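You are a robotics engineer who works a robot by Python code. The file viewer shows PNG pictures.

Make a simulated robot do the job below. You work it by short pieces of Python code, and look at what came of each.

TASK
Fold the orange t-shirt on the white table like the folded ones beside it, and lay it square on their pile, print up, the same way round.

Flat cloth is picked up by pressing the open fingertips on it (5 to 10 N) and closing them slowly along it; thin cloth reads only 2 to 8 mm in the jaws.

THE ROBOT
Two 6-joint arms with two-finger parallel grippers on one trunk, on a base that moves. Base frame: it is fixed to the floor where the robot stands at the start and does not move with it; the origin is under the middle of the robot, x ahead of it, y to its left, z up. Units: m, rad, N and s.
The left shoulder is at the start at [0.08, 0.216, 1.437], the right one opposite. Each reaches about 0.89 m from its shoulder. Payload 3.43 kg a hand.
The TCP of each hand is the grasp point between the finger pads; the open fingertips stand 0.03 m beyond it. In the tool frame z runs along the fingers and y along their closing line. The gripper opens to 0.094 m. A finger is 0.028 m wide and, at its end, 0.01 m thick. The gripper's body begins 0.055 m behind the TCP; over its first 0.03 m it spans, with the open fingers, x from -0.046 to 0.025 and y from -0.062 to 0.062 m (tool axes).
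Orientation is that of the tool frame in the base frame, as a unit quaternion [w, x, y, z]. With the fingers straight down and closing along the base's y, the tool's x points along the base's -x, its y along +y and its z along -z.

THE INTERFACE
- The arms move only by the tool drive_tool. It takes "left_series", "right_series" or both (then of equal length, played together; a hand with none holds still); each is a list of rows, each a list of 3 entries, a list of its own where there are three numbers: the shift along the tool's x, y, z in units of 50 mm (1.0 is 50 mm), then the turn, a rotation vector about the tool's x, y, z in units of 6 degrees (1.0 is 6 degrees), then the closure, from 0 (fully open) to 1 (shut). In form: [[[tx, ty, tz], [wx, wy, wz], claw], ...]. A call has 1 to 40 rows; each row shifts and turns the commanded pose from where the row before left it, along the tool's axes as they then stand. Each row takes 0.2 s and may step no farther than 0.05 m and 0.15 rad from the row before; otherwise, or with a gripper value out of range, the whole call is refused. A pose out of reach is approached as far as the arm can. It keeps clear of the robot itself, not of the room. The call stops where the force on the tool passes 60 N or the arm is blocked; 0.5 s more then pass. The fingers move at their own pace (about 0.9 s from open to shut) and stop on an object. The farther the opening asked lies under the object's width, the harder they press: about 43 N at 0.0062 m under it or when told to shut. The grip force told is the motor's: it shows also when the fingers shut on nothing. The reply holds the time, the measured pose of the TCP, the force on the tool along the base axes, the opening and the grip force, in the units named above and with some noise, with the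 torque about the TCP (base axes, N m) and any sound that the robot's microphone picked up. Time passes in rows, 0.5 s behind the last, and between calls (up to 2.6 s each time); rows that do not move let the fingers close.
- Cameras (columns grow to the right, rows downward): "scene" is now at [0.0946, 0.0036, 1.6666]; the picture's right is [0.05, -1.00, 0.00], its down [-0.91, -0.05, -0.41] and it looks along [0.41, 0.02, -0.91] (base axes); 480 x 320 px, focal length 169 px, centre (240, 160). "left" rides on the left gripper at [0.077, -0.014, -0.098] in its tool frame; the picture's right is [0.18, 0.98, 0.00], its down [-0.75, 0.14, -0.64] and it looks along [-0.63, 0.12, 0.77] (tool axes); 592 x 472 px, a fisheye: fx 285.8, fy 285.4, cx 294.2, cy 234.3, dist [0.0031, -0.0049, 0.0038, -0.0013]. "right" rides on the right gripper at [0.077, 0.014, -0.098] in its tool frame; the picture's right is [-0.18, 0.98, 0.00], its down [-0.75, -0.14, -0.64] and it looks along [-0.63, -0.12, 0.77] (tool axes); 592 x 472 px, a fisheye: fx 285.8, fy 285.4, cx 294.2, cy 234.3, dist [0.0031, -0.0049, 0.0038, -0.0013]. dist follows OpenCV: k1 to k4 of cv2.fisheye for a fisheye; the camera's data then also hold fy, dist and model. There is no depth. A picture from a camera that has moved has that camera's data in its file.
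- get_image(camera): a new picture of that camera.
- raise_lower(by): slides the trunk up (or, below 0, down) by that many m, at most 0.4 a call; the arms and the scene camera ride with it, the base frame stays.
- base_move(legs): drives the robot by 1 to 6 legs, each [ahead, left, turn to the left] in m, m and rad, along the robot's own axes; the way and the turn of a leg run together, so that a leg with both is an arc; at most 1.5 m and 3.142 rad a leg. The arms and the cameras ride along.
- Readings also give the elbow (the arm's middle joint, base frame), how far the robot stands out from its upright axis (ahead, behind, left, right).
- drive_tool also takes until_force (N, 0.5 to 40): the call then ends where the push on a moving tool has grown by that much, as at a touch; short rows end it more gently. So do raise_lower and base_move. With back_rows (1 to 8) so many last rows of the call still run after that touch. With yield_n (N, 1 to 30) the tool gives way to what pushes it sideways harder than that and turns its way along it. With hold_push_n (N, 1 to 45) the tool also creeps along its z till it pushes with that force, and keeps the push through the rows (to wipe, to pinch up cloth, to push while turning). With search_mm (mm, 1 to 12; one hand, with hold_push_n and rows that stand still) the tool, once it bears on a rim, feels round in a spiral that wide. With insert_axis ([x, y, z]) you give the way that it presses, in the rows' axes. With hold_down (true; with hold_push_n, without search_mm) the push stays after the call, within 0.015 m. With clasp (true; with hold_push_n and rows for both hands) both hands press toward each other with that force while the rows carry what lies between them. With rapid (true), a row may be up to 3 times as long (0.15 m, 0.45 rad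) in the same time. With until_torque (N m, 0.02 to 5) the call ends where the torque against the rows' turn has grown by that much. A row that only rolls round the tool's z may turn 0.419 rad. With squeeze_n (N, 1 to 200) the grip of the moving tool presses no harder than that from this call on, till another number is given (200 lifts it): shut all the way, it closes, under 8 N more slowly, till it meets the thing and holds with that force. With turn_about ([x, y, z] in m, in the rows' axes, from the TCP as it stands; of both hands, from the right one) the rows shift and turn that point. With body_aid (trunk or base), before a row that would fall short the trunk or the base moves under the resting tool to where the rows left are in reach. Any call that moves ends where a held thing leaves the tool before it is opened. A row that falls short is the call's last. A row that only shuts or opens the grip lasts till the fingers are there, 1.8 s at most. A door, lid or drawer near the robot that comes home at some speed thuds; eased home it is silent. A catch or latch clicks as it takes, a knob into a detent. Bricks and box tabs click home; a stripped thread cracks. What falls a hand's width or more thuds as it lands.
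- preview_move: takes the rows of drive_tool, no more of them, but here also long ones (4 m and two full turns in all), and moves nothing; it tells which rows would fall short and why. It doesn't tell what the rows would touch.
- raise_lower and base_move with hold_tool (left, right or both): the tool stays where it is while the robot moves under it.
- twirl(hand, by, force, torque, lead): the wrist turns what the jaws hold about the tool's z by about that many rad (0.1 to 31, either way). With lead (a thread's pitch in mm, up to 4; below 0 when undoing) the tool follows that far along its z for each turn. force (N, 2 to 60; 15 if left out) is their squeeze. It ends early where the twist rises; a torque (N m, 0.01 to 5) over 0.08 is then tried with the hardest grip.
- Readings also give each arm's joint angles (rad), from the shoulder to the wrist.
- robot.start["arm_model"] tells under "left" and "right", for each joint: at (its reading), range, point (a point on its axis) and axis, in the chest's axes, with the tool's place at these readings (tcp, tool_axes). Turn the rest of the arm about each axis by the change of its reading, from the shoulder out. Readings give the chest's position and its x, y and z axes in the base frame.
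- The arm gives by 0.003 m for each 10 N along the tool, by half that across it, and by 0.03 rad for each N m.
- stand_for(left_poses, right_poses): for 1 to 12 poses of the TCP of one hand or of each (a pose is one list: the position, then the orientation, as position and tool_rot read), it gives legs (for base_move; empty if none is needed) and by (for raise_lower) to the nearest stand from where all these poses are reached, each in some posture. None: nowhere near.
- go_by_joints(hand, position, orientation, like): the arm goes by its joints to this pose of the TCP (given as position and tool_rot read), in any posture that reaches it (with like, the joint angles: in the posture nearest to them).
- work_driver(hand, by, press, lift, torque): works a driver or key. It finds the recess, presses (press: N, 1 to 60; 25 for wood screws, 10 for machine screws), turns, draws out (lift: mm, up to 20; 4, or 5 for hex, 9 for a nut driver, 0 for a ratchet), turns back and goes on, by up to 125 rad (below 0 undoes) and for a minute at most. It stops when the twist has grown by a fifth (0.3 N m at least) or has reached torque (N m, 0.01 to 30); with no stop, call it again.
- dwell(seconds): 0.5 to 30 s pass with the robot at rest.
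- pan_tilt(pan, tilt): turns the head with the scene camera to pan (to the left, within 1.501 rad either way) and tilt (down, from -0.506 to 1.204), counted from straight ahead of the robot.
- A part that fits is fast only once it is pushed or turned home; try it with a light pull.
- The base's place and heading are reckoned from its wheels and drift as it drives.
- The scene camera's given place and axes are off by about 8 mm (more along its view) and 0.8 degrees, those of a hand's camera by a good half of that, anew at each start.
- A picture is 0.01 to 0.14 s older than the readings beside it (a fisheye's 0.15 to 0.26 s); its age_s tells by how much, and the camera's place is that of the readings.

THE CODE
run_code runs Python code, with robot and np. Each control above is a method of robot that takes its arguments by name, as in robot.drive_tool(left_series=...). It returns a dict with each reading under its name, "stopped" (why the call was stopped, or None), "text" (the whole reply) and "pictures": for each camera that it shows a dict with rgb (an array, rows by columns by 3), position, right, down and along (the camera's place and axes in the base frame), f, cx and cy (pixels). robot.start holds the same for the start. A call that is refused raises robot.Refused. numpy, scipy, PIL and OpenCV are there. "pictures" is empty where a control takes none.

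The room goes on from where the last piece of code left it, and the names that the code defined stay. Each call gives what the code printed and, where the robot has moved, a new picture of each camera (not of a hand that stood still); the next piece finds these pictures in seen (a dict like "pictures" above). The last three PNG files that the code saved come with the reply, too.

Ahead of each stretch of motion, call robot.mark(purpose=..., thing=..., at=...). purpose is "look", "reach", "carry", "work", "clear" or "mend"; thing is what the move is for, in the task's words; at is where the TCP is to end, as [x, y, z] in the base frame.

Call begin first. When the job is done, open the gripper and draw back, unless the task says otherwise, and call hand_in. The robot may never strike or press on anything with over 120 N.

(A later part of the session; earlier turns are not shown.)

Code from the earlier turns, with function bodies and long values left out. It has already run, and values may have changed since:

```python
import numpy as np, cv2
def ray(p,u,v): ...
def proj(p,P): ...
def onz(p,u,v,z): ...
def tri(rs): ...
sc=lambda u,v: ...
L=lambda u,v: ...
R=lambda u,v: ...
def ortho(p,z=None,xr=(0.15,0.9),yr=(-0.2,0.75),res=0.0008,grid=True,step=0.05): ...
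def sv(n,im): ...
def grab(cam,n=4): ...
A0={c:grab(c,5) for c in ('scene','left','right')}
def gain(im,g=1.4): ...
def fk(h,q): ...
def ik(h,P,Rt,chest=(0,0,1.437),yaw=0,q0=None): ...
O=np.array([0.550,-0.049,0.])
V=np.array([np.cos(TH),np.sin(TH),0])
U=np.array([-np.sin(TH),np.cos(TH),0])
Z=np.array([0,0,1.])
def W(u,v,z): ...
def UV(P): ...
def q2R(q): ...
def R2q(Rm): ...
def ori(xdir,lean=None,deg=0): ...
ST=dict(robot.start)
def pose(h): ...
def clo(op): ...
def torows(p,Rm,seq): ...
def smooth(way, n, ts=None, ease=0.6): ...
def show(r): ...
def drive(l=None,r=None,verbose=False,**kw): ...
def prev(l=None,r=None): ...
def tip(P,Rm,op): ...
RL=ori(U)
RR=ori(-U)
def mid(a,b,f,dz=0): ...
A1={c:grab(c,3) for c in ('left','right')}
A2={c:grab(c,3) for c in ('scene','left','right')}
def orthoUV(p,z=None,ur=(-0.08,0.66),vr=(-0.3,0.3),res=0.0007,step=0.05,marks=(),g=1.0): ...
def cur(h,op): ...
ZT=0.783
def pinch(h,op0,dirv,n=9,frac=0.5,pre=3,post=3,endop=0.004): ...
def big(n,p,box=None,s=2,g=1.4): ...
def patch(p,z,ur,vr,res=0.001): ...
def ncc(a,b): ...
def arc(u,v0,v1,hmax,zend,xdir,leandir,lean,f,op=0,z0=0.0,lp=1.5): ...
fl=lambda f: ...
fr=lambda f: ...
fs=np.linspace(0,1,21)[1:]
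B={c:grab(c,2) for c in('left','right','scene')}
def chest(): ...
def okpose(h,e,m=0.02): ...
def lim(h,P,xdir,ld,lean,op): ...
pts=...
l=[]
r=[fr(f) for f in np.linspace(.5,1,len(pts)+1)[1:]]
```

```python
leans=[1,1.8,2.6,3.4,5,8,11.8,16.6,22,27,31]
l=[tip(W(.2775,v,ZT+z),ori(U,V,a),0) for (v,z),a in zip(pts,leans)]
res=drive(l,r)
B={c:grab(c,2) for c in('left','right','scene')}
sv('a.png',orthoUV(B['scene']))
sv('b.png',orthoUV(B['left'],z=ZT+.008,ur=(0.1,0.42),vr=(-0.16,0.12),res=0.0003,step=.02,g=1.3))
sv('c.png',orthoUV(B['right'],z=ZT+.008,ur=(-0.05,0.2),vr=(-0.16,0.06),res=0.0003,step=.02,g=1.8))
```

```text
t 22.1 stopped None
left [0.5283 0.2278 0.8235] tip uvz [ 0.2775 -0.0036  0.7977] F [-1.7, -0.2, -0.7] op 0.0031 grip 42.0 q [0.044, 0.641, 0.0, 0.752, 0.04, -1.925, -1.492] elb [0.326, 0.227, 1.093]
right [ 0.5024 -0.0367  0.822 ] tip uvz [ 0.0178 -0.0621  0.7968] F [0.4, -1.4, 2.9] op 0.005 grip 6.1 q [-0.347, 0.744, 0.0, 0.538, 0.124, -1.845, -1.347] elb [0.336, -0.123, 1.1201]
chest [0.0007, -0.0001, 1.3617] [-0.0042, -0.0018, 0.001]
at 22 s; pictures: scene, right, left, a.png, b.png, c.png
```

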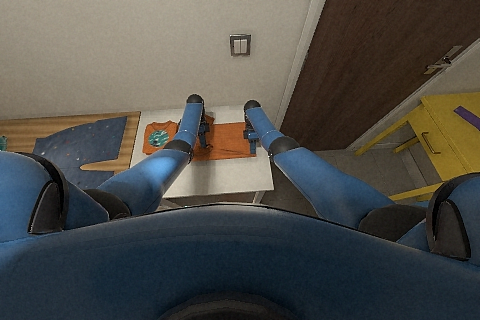

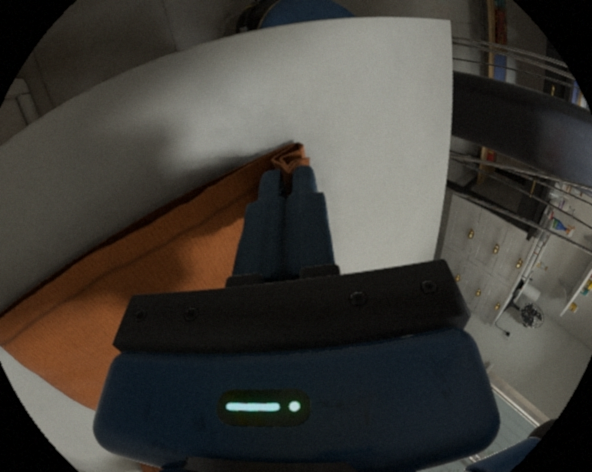

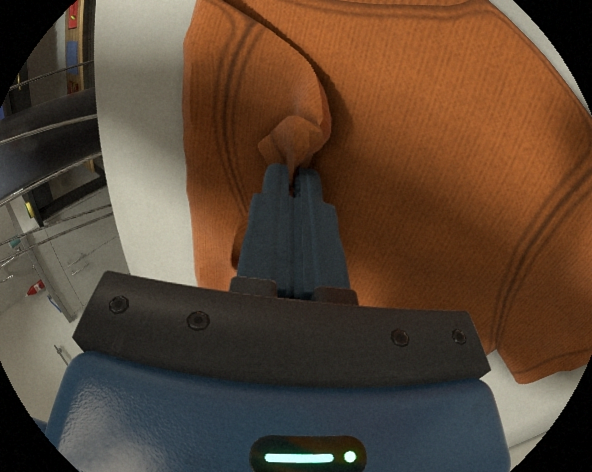

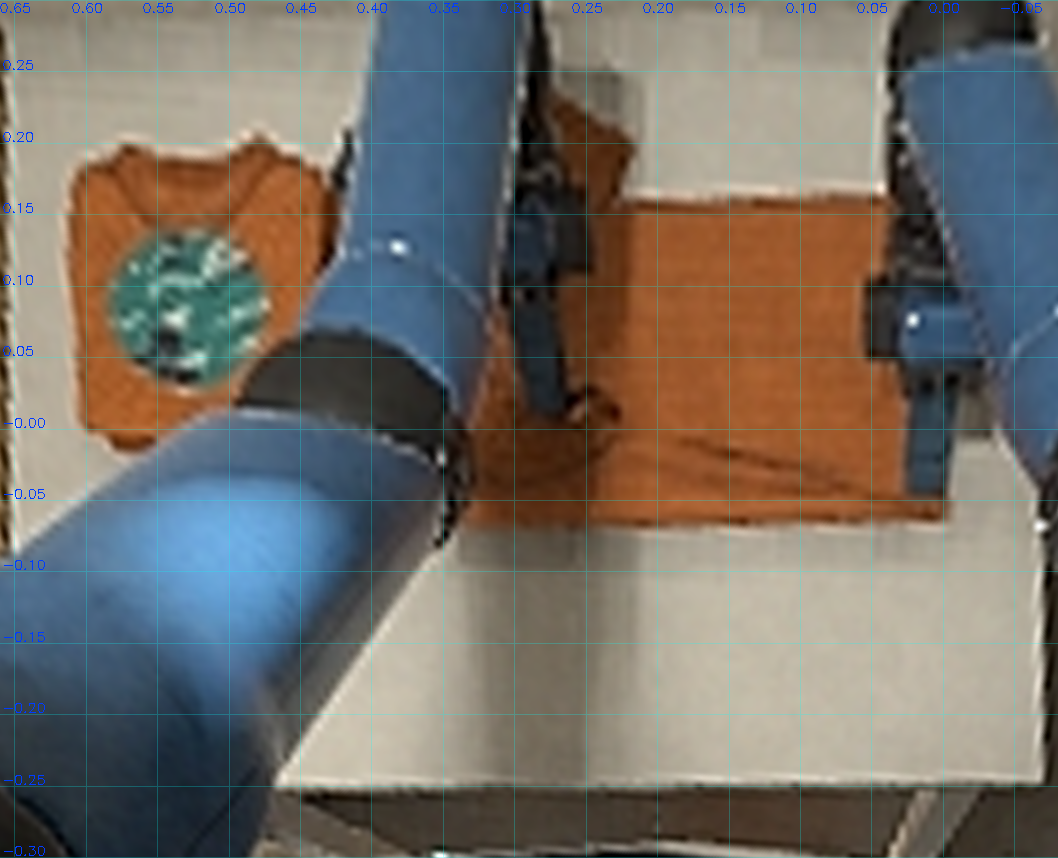

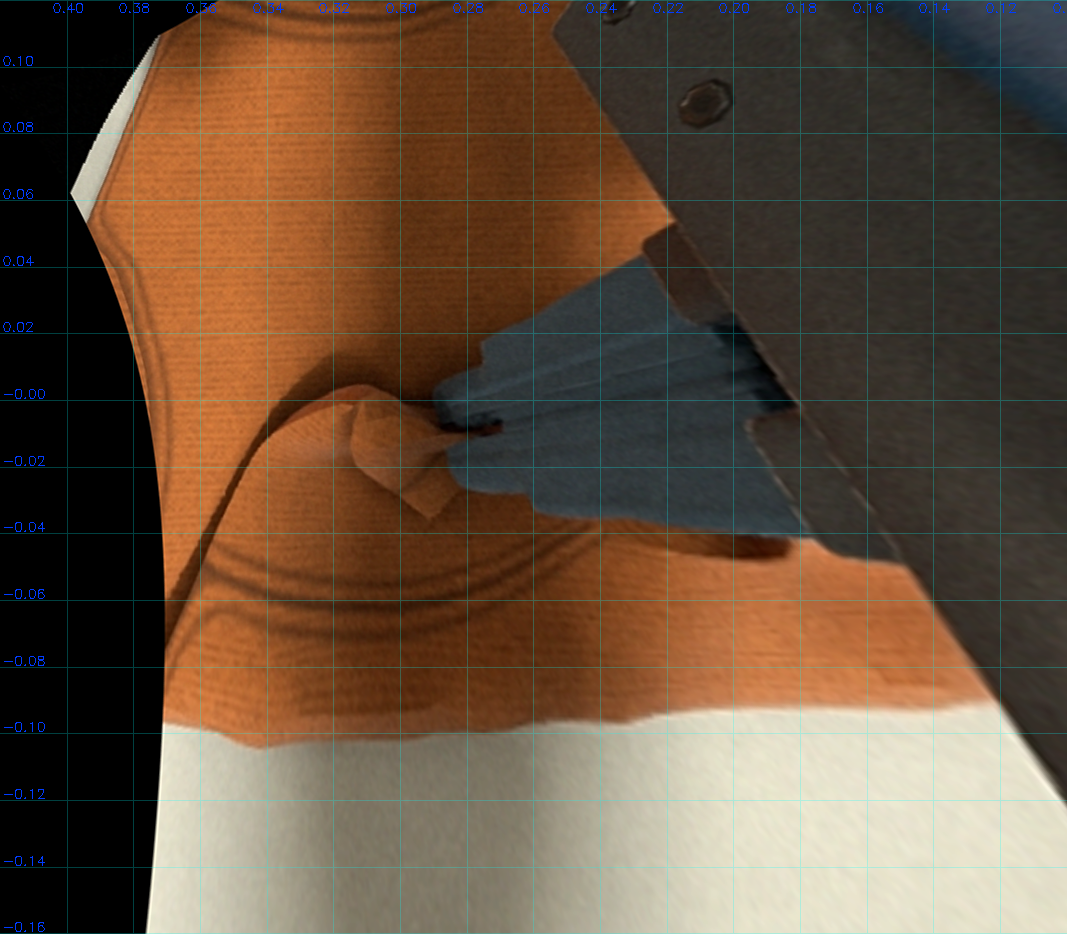

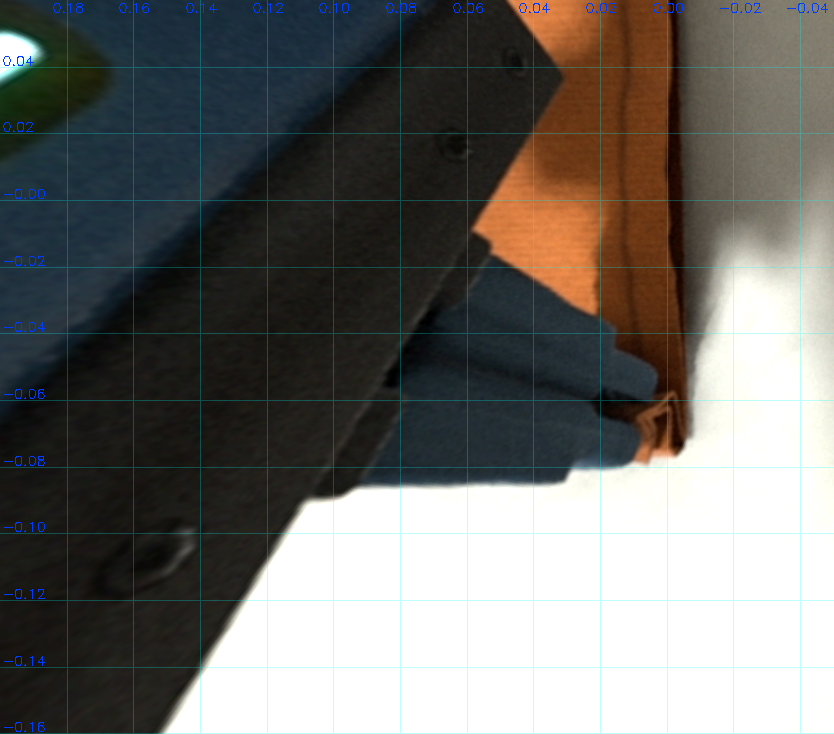

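```python
robot.mark(purpose="clear",thing="orange t-shirt: near flap",at=W(.2775,.07,ZT+.06).round(3).tolist())
def rel(u,v0,xdir,sgn,lean,sweep,zs,op=.018,n=7):
    # open a little, then stroke inward while standing the tool up
    s=[tip(W(u,v0+sgn*.003*i/3,ZT+zs+.002),ori(xdir,sgn*V,lean),op) for i in (1,2,3)]
    for i in range(1,n+1):
        f=i/n; a=lean*(1-f)+4*f
        s.append(tip(W(u,v0+sgn*(.003+sweep*f),ZT+zs+.002-.004*min(1,2*f)),ori(xdir,sgn*V,a),op))
    return s
l=rel(.2775,-.0036,U,1,31,.065,.015); r=rel(.018,-.062,-U,1,33,.05,.014)
el=tip(W(.278,.19,ZT+.155),RL,.045); er=tip(W(.018,.122,ZT+.155),RR,.035)
l+=smooth([l[-1],tip(W(.2775,.11,ZT+.06),ori(U,V,-3),.03),el],10,ease=.3)
r+=smooth([r[-1],tip(W(.018,.04,ZT+.06),ori(-U,V,0),.028),er],10,ease=.3)
print([okpose('left',e,0) for e in l],[okpose('right',e,0) for e in r])
res=prev(l,r)
```

```text
[np.True_, np.True_, np.True_, np.True_, np.True_, np.True_, np.True_, np.True_, np.True_, np.True_, np.True_, np.True_, np.True_, np.True_, np.True_, np.True_, np.True_, np.True_, np.True_, np.True_] [np.True_, np.True_, np.True_, np.True_, np.True_, np.True_, np.True_, np.True_, np.True_, np.True_, np.True_, np.True_, np.True_, np.True_, np.True_, np.True_, np.True_, np.True_, np.True_, np.True_]
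every row is in reach
at 22 s; pictures: scene
```

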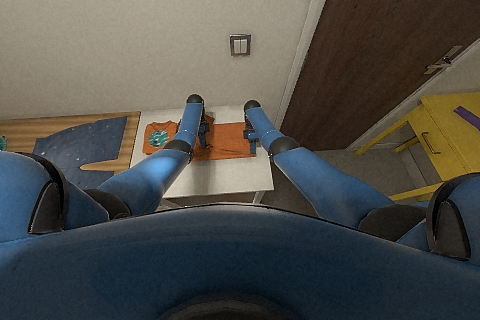

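```python
l=l[:3]+[l[2]]+l[3:]; r=r[:3]+[r[2]]+r[3:]
res=drive(l[:11],r[:11])
B={c:grab(c,2) for c in('left','right','scene')}
sv('a.png',orthoUV(B['scene']))
big('b.png',B['left'],(100,0,450,320),3,1.3); big('c.png',B['right'],(150,60,450,320),3,2.0)
```

```text
t 24.9 stopped None
left [0.5824 0.2349 0.8259] tip uvz [0.278  0.0641 0.796 ] F [-1.8, 1.4, 0.2] op 0.0182 grip 0.0 q [0.04, 0.476, 0.0, 1.126, 0.003, -1.677, -1.492] elb [0.279, 0.224, 1.057]
right [ 0.5401 -0.0324  0.8253] tip uvz [ 0.0176 -0.0101  0.7954] F [-1.2, -1.4, 1.1] op 0.0179 grip 0.1 q [-0.372, 0.45, 0.0, 1.168, 0.016, -1.691, -1.311] elb [0.258, -0.146, 1.052]
chest [-0.0002, -0.0, 1.3617] [-0.0042, -0.0018, 0.001]
at 25 s; pictures: scene, right, left, a.png, b.png, c.png
```

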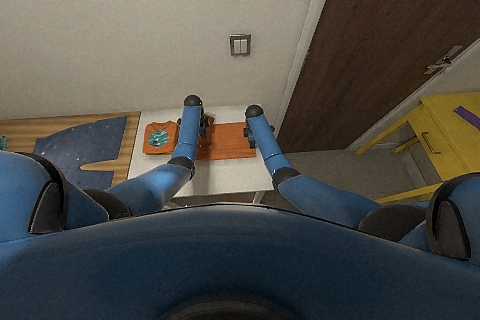

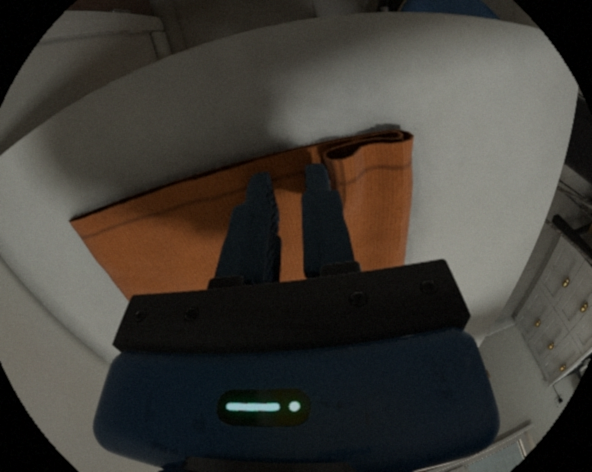

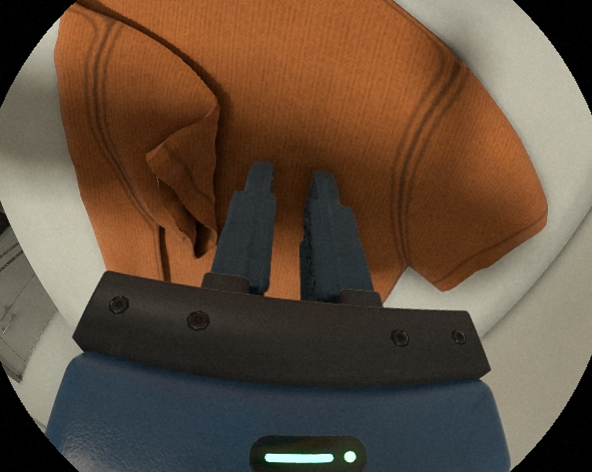

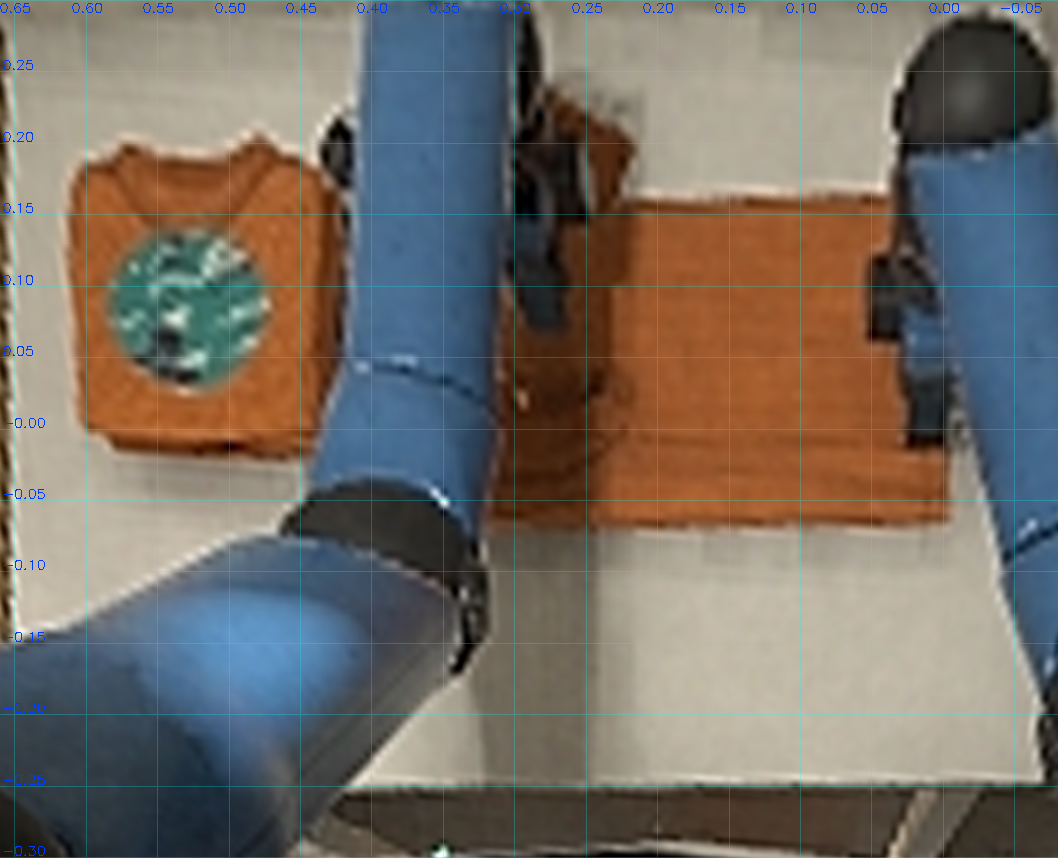

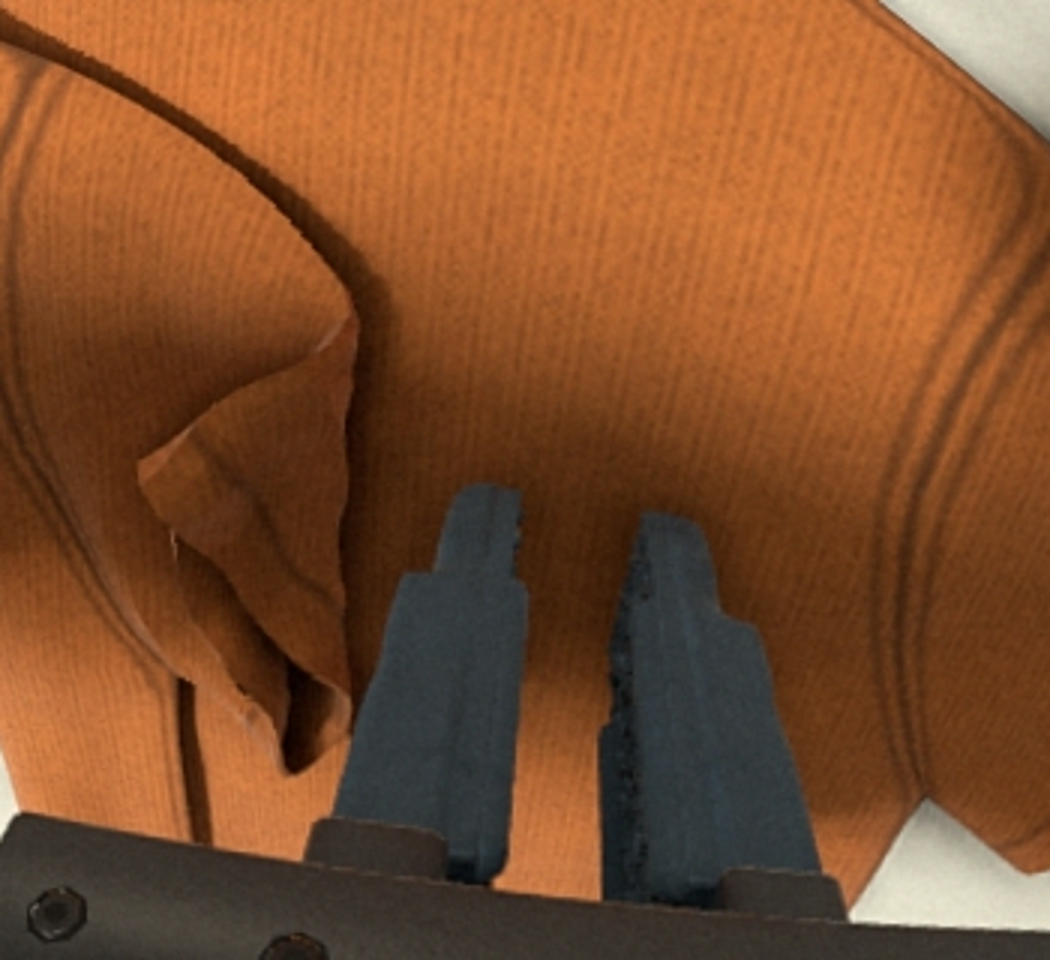

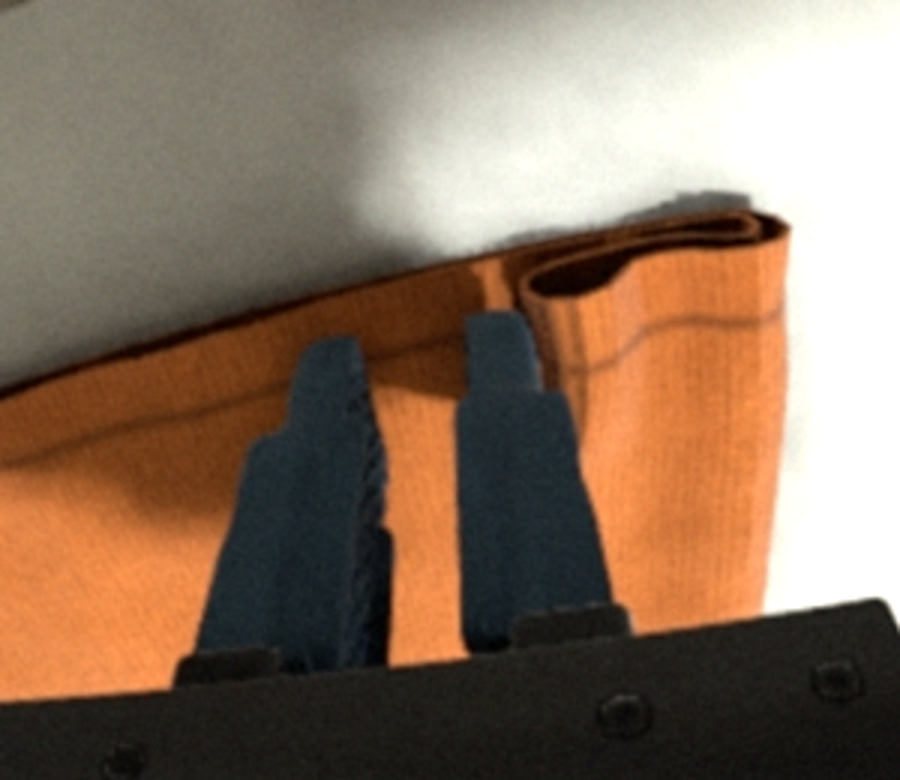

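```python
B1=B
sv('a.png',orthoUV(B['left'],z=ZT+.012,ur=(0.14,0.40),vr=(-0.12,0.12),res=0.00025,step=.02,g=1.4))
sv('b.png',orthoUV(B['left'],z=ZT+.003,ur=(0.14,0.40),vr=(0.04,0.28),res=0.00025,step=.02,g=1.4))
sv('c.png',orthoUV(B['right'],z=ZT+.004,ur=(-0.04,0.16),vr=(-0.11,0.18),res=0.0003,step=.02,g=1.8))
```

```text
at 25 s; pictures: a.png, b.png, c.png
```

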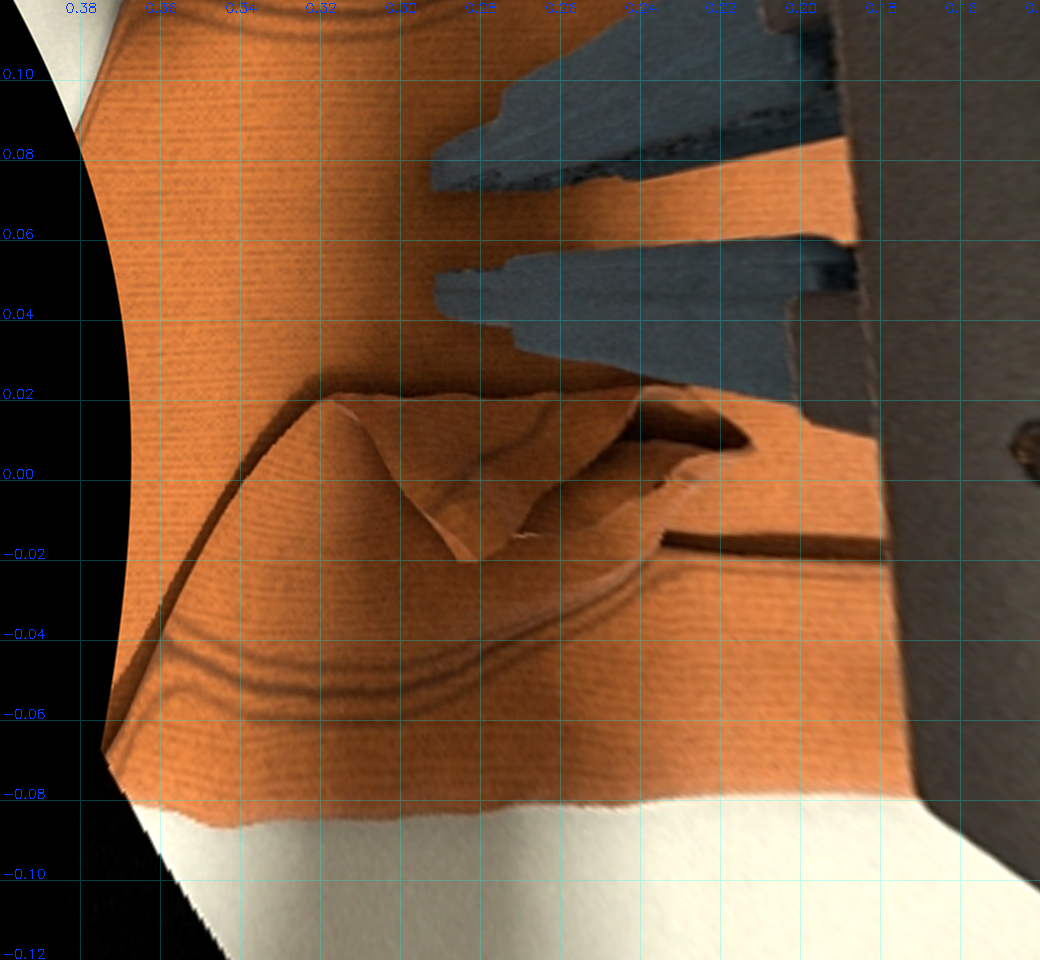

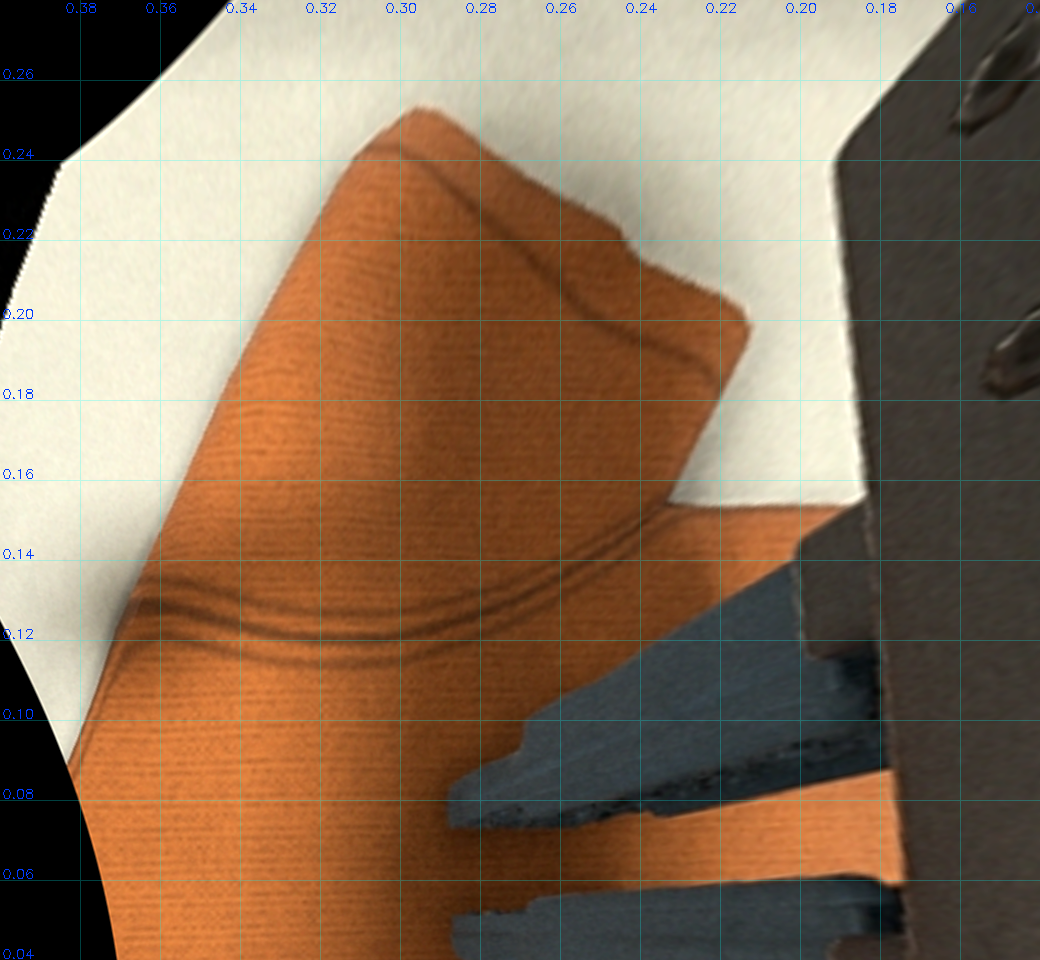

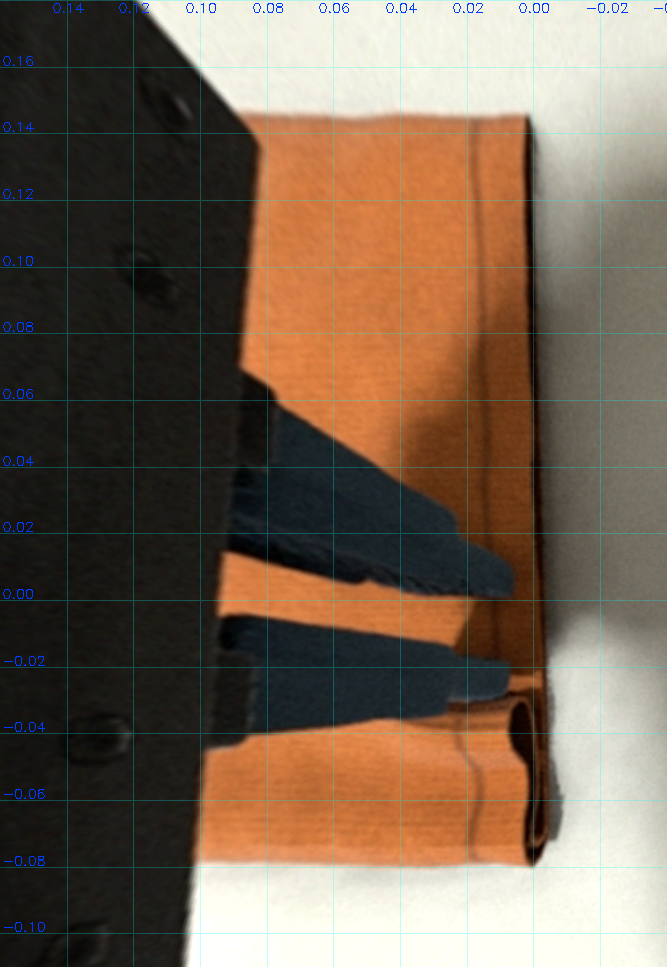

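```python
robot.mark(purpose="mend",thing="orange t-shirt: turned-back tip of the near sleeve",at=W(.278,.03,ZT+.04).round(3).tolist())
Rb=ori(U,V,11)
l=smooth([cur('left',.018),tip(W(.279,.04,ZT+.032),ori(U,V,4),.018),tip(W(.28,-.03,ZT+.032),ori(U,V,8),.018),tip(W(.28,-.046,ZT+.009),Rb,.018)],10,ts=[0,1,2.5,3.6],ease=.3)
l+=[tip(W(.28,v,ZT+.009),Rb,.018) for v in np.linspace(-.046,.02,9)[1:]]
print([bool(okpose('left',e,0)) for e in l])
res=drive(l)
B={c:grab(c,2) for c in('left',)}
sv('a.png',orthoUV(B['left'],z=ZT+.012,ur=(0.14,0.40),vr=(-0.12,0.12),res=0.00025,step=.02,g=1.4))
```

```text
[True, True, True, True, True, True, True, True, True, True, True, True, True, True, True, True, True, True]
t 28.9 stopped None
left [0.5416 0.2317 0.8211] tip uvz [0.2795 0.0196 0.7917] F [0.1, 0.1, 0.8] op 0.0182 grip 0.1 q [0.044, 0.422, 0.0, 1.19, 0.021, -1.806, -1.485] elb [0.262, 0.224, 1.046]
right [ 0.5404 -0.0323  0.825 ] tip uvz [ 0.0176 -0.0096  0.7951] F [0.3, -1.0, 0.7] op 0.0179 grip 0.0 q [-0.374, 0.447, 0.0, 1.173, 0.014, -1.689, -1.316] elb [0.257, -0.146, 1.051]
chest [0.0005, 0.0001, 1.3617] [-0.0042, -0.0018, 0.001]
at 29 s; pictures: scene, left, a.png
```

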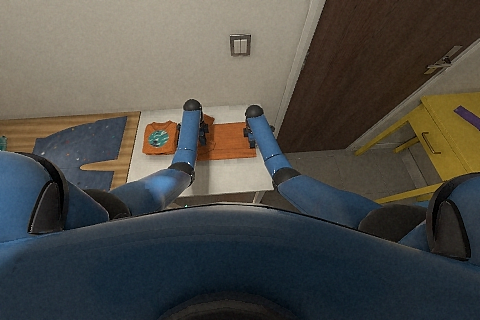

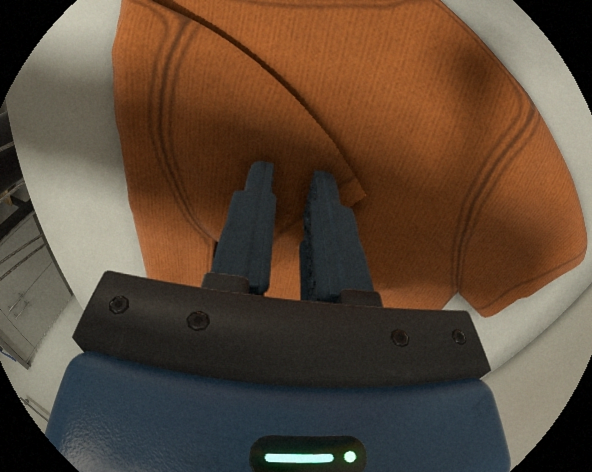

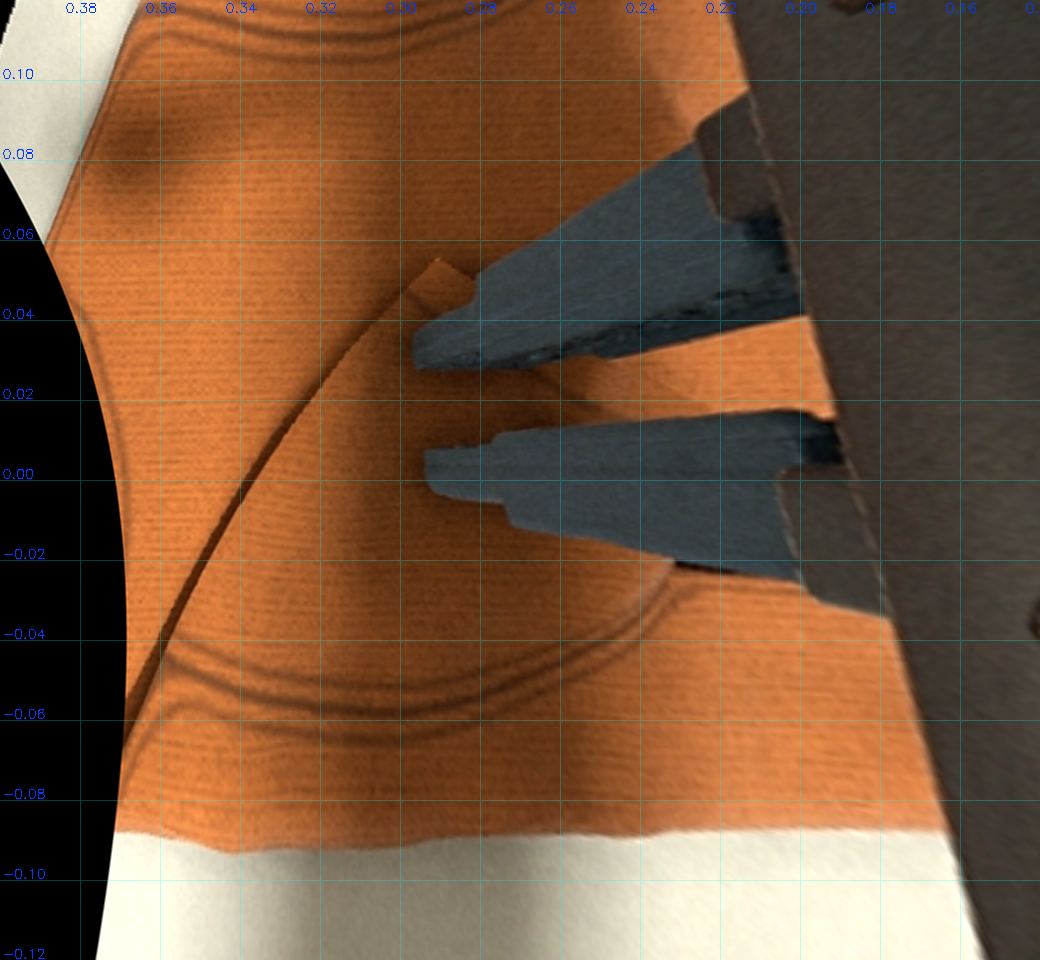

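```python
robot.mark(purpose="reach",thing="orange t-shirt: far sleeve and far hem corner",at=W(.276,.195,ZT+.075).round(3).tolist())
el=tip(W(.276,.195,ZT+.155),RL,.038); er=tip(W(.018,.122,ZT+.155),RR,.035)
l=smooth([cur('left',.018),tip(W(.279,.06,ZT+.045),ori(U,V,4),.025),el],10,ts=[0,1,2.7],ease=.5)
r=smooth([cur('right',.018),tip(W(.018,.02,ZT+.05),ori(-U,V,0),.024),er],10,ts=[0,1,2.7],ease=.5)
print([bool(okpose('left',e,0)) for e in l],[bool(okpose('right',e,0)) for e in r])
res=drive(l,r)
C0={c:grab(c,2) for c in('left','right','scene')}
res=robot.raise_lower(by=-0.11); ST.update(res); show(res)
C1={c:grab(c,2) for c in('left','right','scene')}
sv('a.png',orthoUV(C0['left'],z=ZT+.006,ur=(0.1,0.5),vr=(-0.12,0.28),res=0.0004,step=.02,g=1.4))
sv('b.png',orthoUV(C1['left'],z=ZT+.006,ur=(0.14,0.44),vr=(0.0,0.28),res=0.0003,step=.02,g=1.4))
sv('c.png',orthoUV(C1['right'],z=ZT+.003,ur=(-0.04,0.16),vr=(-0.11,0.18),res=0.0003,step=.02,g=1.8))
```

```text
[True, True, True, True, True, True, True, True, True, True] [True, True, True, True, True, True, True, True, True, True]
t 31.4 stopped None
left [0.7107 0.2473 0.9681] tip uvz [0.2748 0.195  0.9381] F [-1.3, 0.1, 0.6] op 0.0372 grip 0.0 q [0.051, 0.929, 0.0, 0.756, 0.002, -1.688, -1.503] elb [0.392, 0.231, 1.174]
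right [ 0.6689 -0.0165  0.9687] tip uvz [0.018  0.1219 0.9387] F [0.4, -1.6, 1.0] op 0.0339 grip 0.1 q [-0.326, 0.878, 0.0, 0.855, 0.0, -1.737, -1.365] elb [0.3671, -0.119, 1.159]
chest [0.0004, -0.0, 1.3617] [-0.0042, -0.0018, 0.001]
t 33.2 stopped None
left [0.71   0.2474 0.859 ] tip uvz [0.275  0.1943 0.829 ] F [-0.2, 1.1, 0.4] op 0.0372 grip 0.1 q [0.051, 0.925, 0.0, 0.763, 0.002, -1.691, -1.503] elb [0.391, 0.232, 1.0641]
right [ 0.669  -0.0163  0.8591] tip uvz [0.0182 0.122  0.8291] F [-2.9, -0.1, 1.2] op 0.0339 grip 0.1 q [-0.326, 0.88, 0.0, 0.852, 0.0, -1.735, -1.365] elb [0.367, -0.118, 1.05]
chest [-0.0002, -0.0, 1.2519] [-0.0042, -0.0018, 0.001]
at 33 s; pictures: scene, right, left, a.png, b.png, c.png
```

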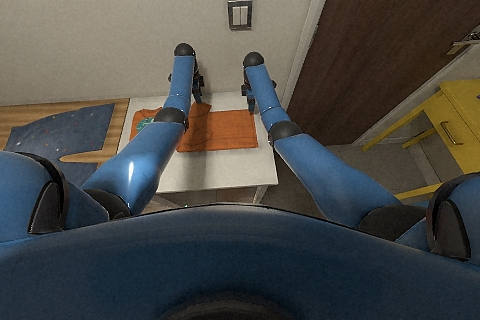

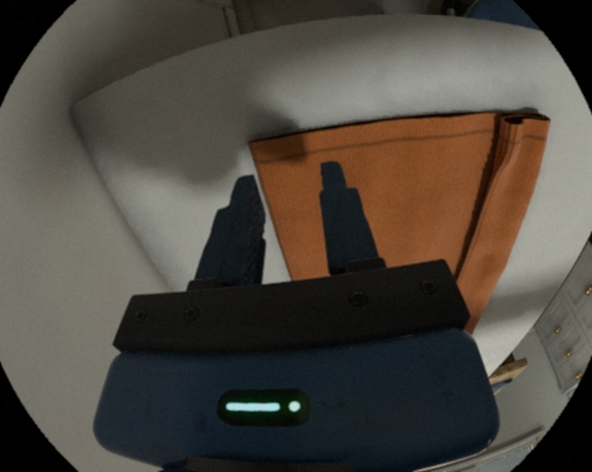

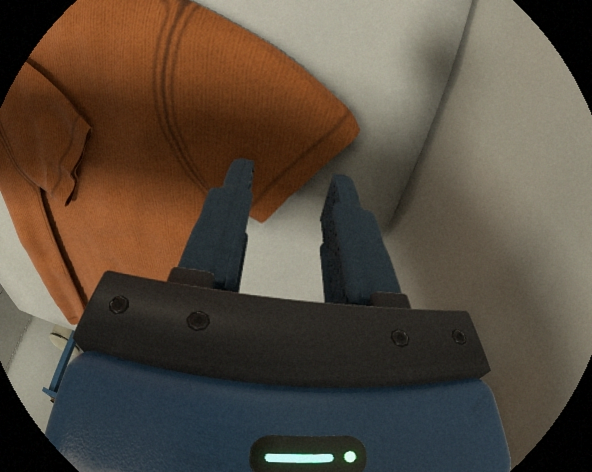

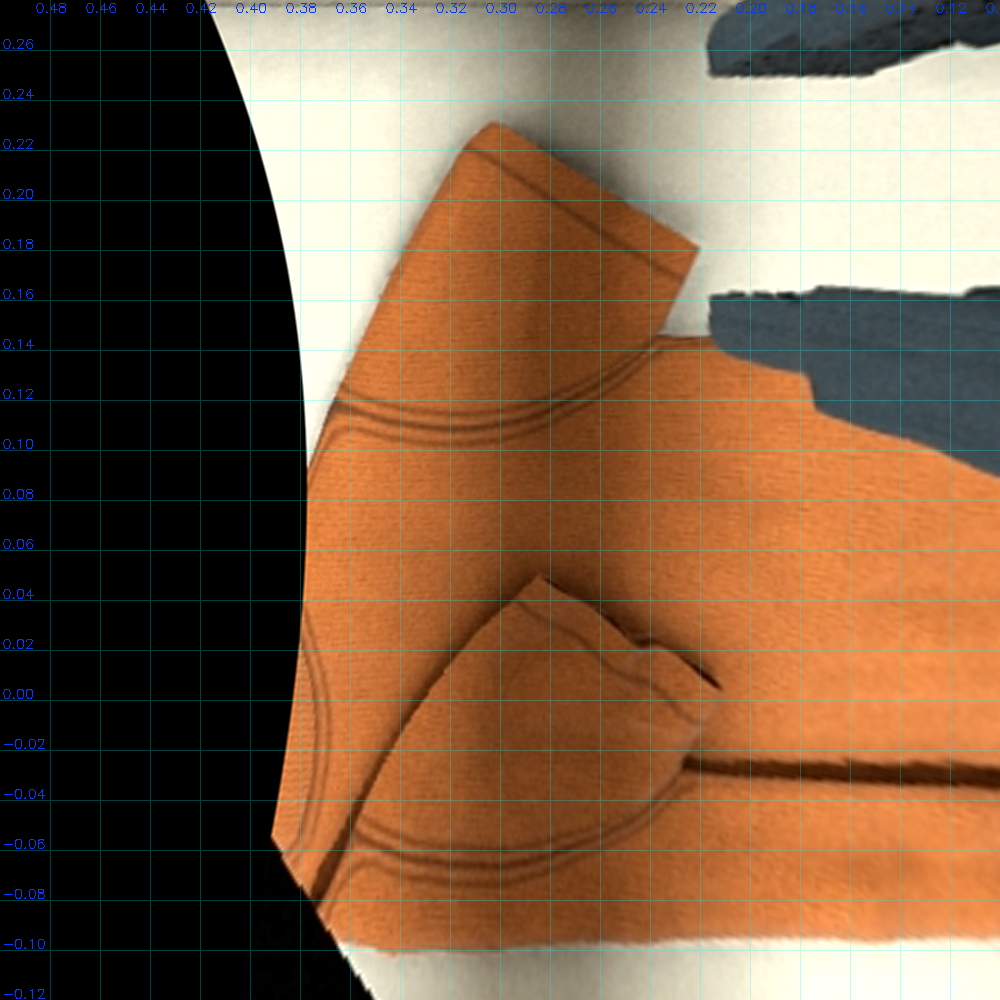

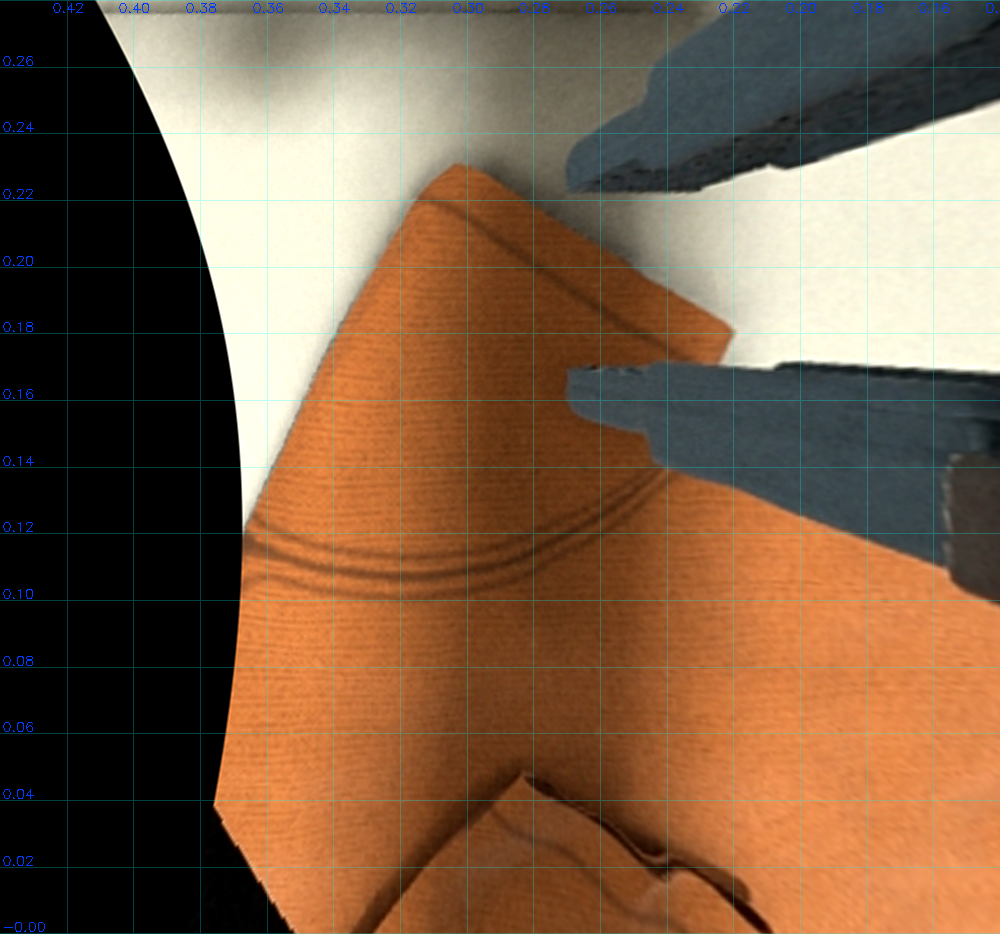

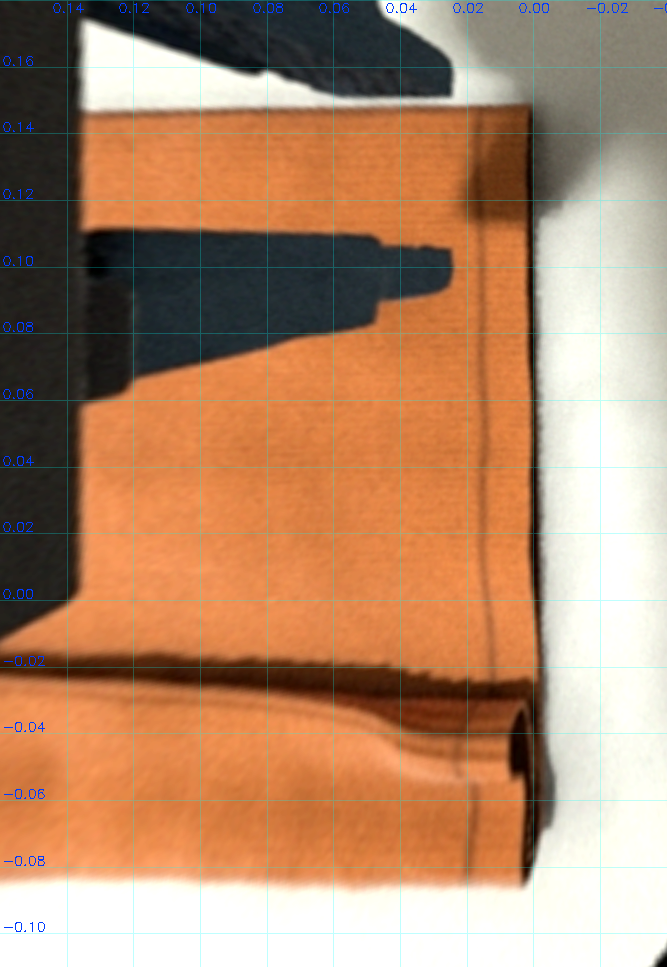

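```python
robot.mark(purpose="reach",thing="orange t-shirt: far sleeve and far hem corner",at=W(.288,.19,ZT+.03).round(3).tolist())
l=smooth([cur('left',.038),tip(W(.288,.190,ZT+.018),RL,.038),tip(W(.288,.190,ZT+.002),RL,.038)],7,ease=.5)
r=smooth([cur('right',.035),tip(W(.018,.1235,ZT+.018),RR,.035),tip(W(.018,.1235,ZT+.002),RR,.035)],7,ease=.5)
res=drive(l,r)
B={c:grab(c,2) for c in('left','right')}
big('a.png',B['left'],(150,60,450,300),3.5); big('b.png',B['right'],(150,60,450,300),3.5,2.0)
```

```text
t 34.9 stopped None
left [0.7053 0.2602 0.8148] tip uvz [0.2883 0.1914 0.7848] F [-0.4, 0.4, 0.2] op 0.0372 grip 0.0 q [0.072, 0.906, 0.0, 0.663, 0.002, -1.564, -1.524] elb [0.387, 0.238, 1.058]
right [ 0.6707 -0.016   0.8141] tip uvz [0.0182 0.1239 0.7841] F [-2.2, -1.6, 2.3] op 0.0339 grip 0.0 q [-0.326, 0.888, 0.0, 0.696, -0.002, -1.581, -1.365] elb [0.368, -0.118, 1.052]
chest [0.0004, -0.0, 1.2519] [-0.0042, -0.0018, 0.001]
at 35 s; pictures: scene, right, left, a.png, b.png
```

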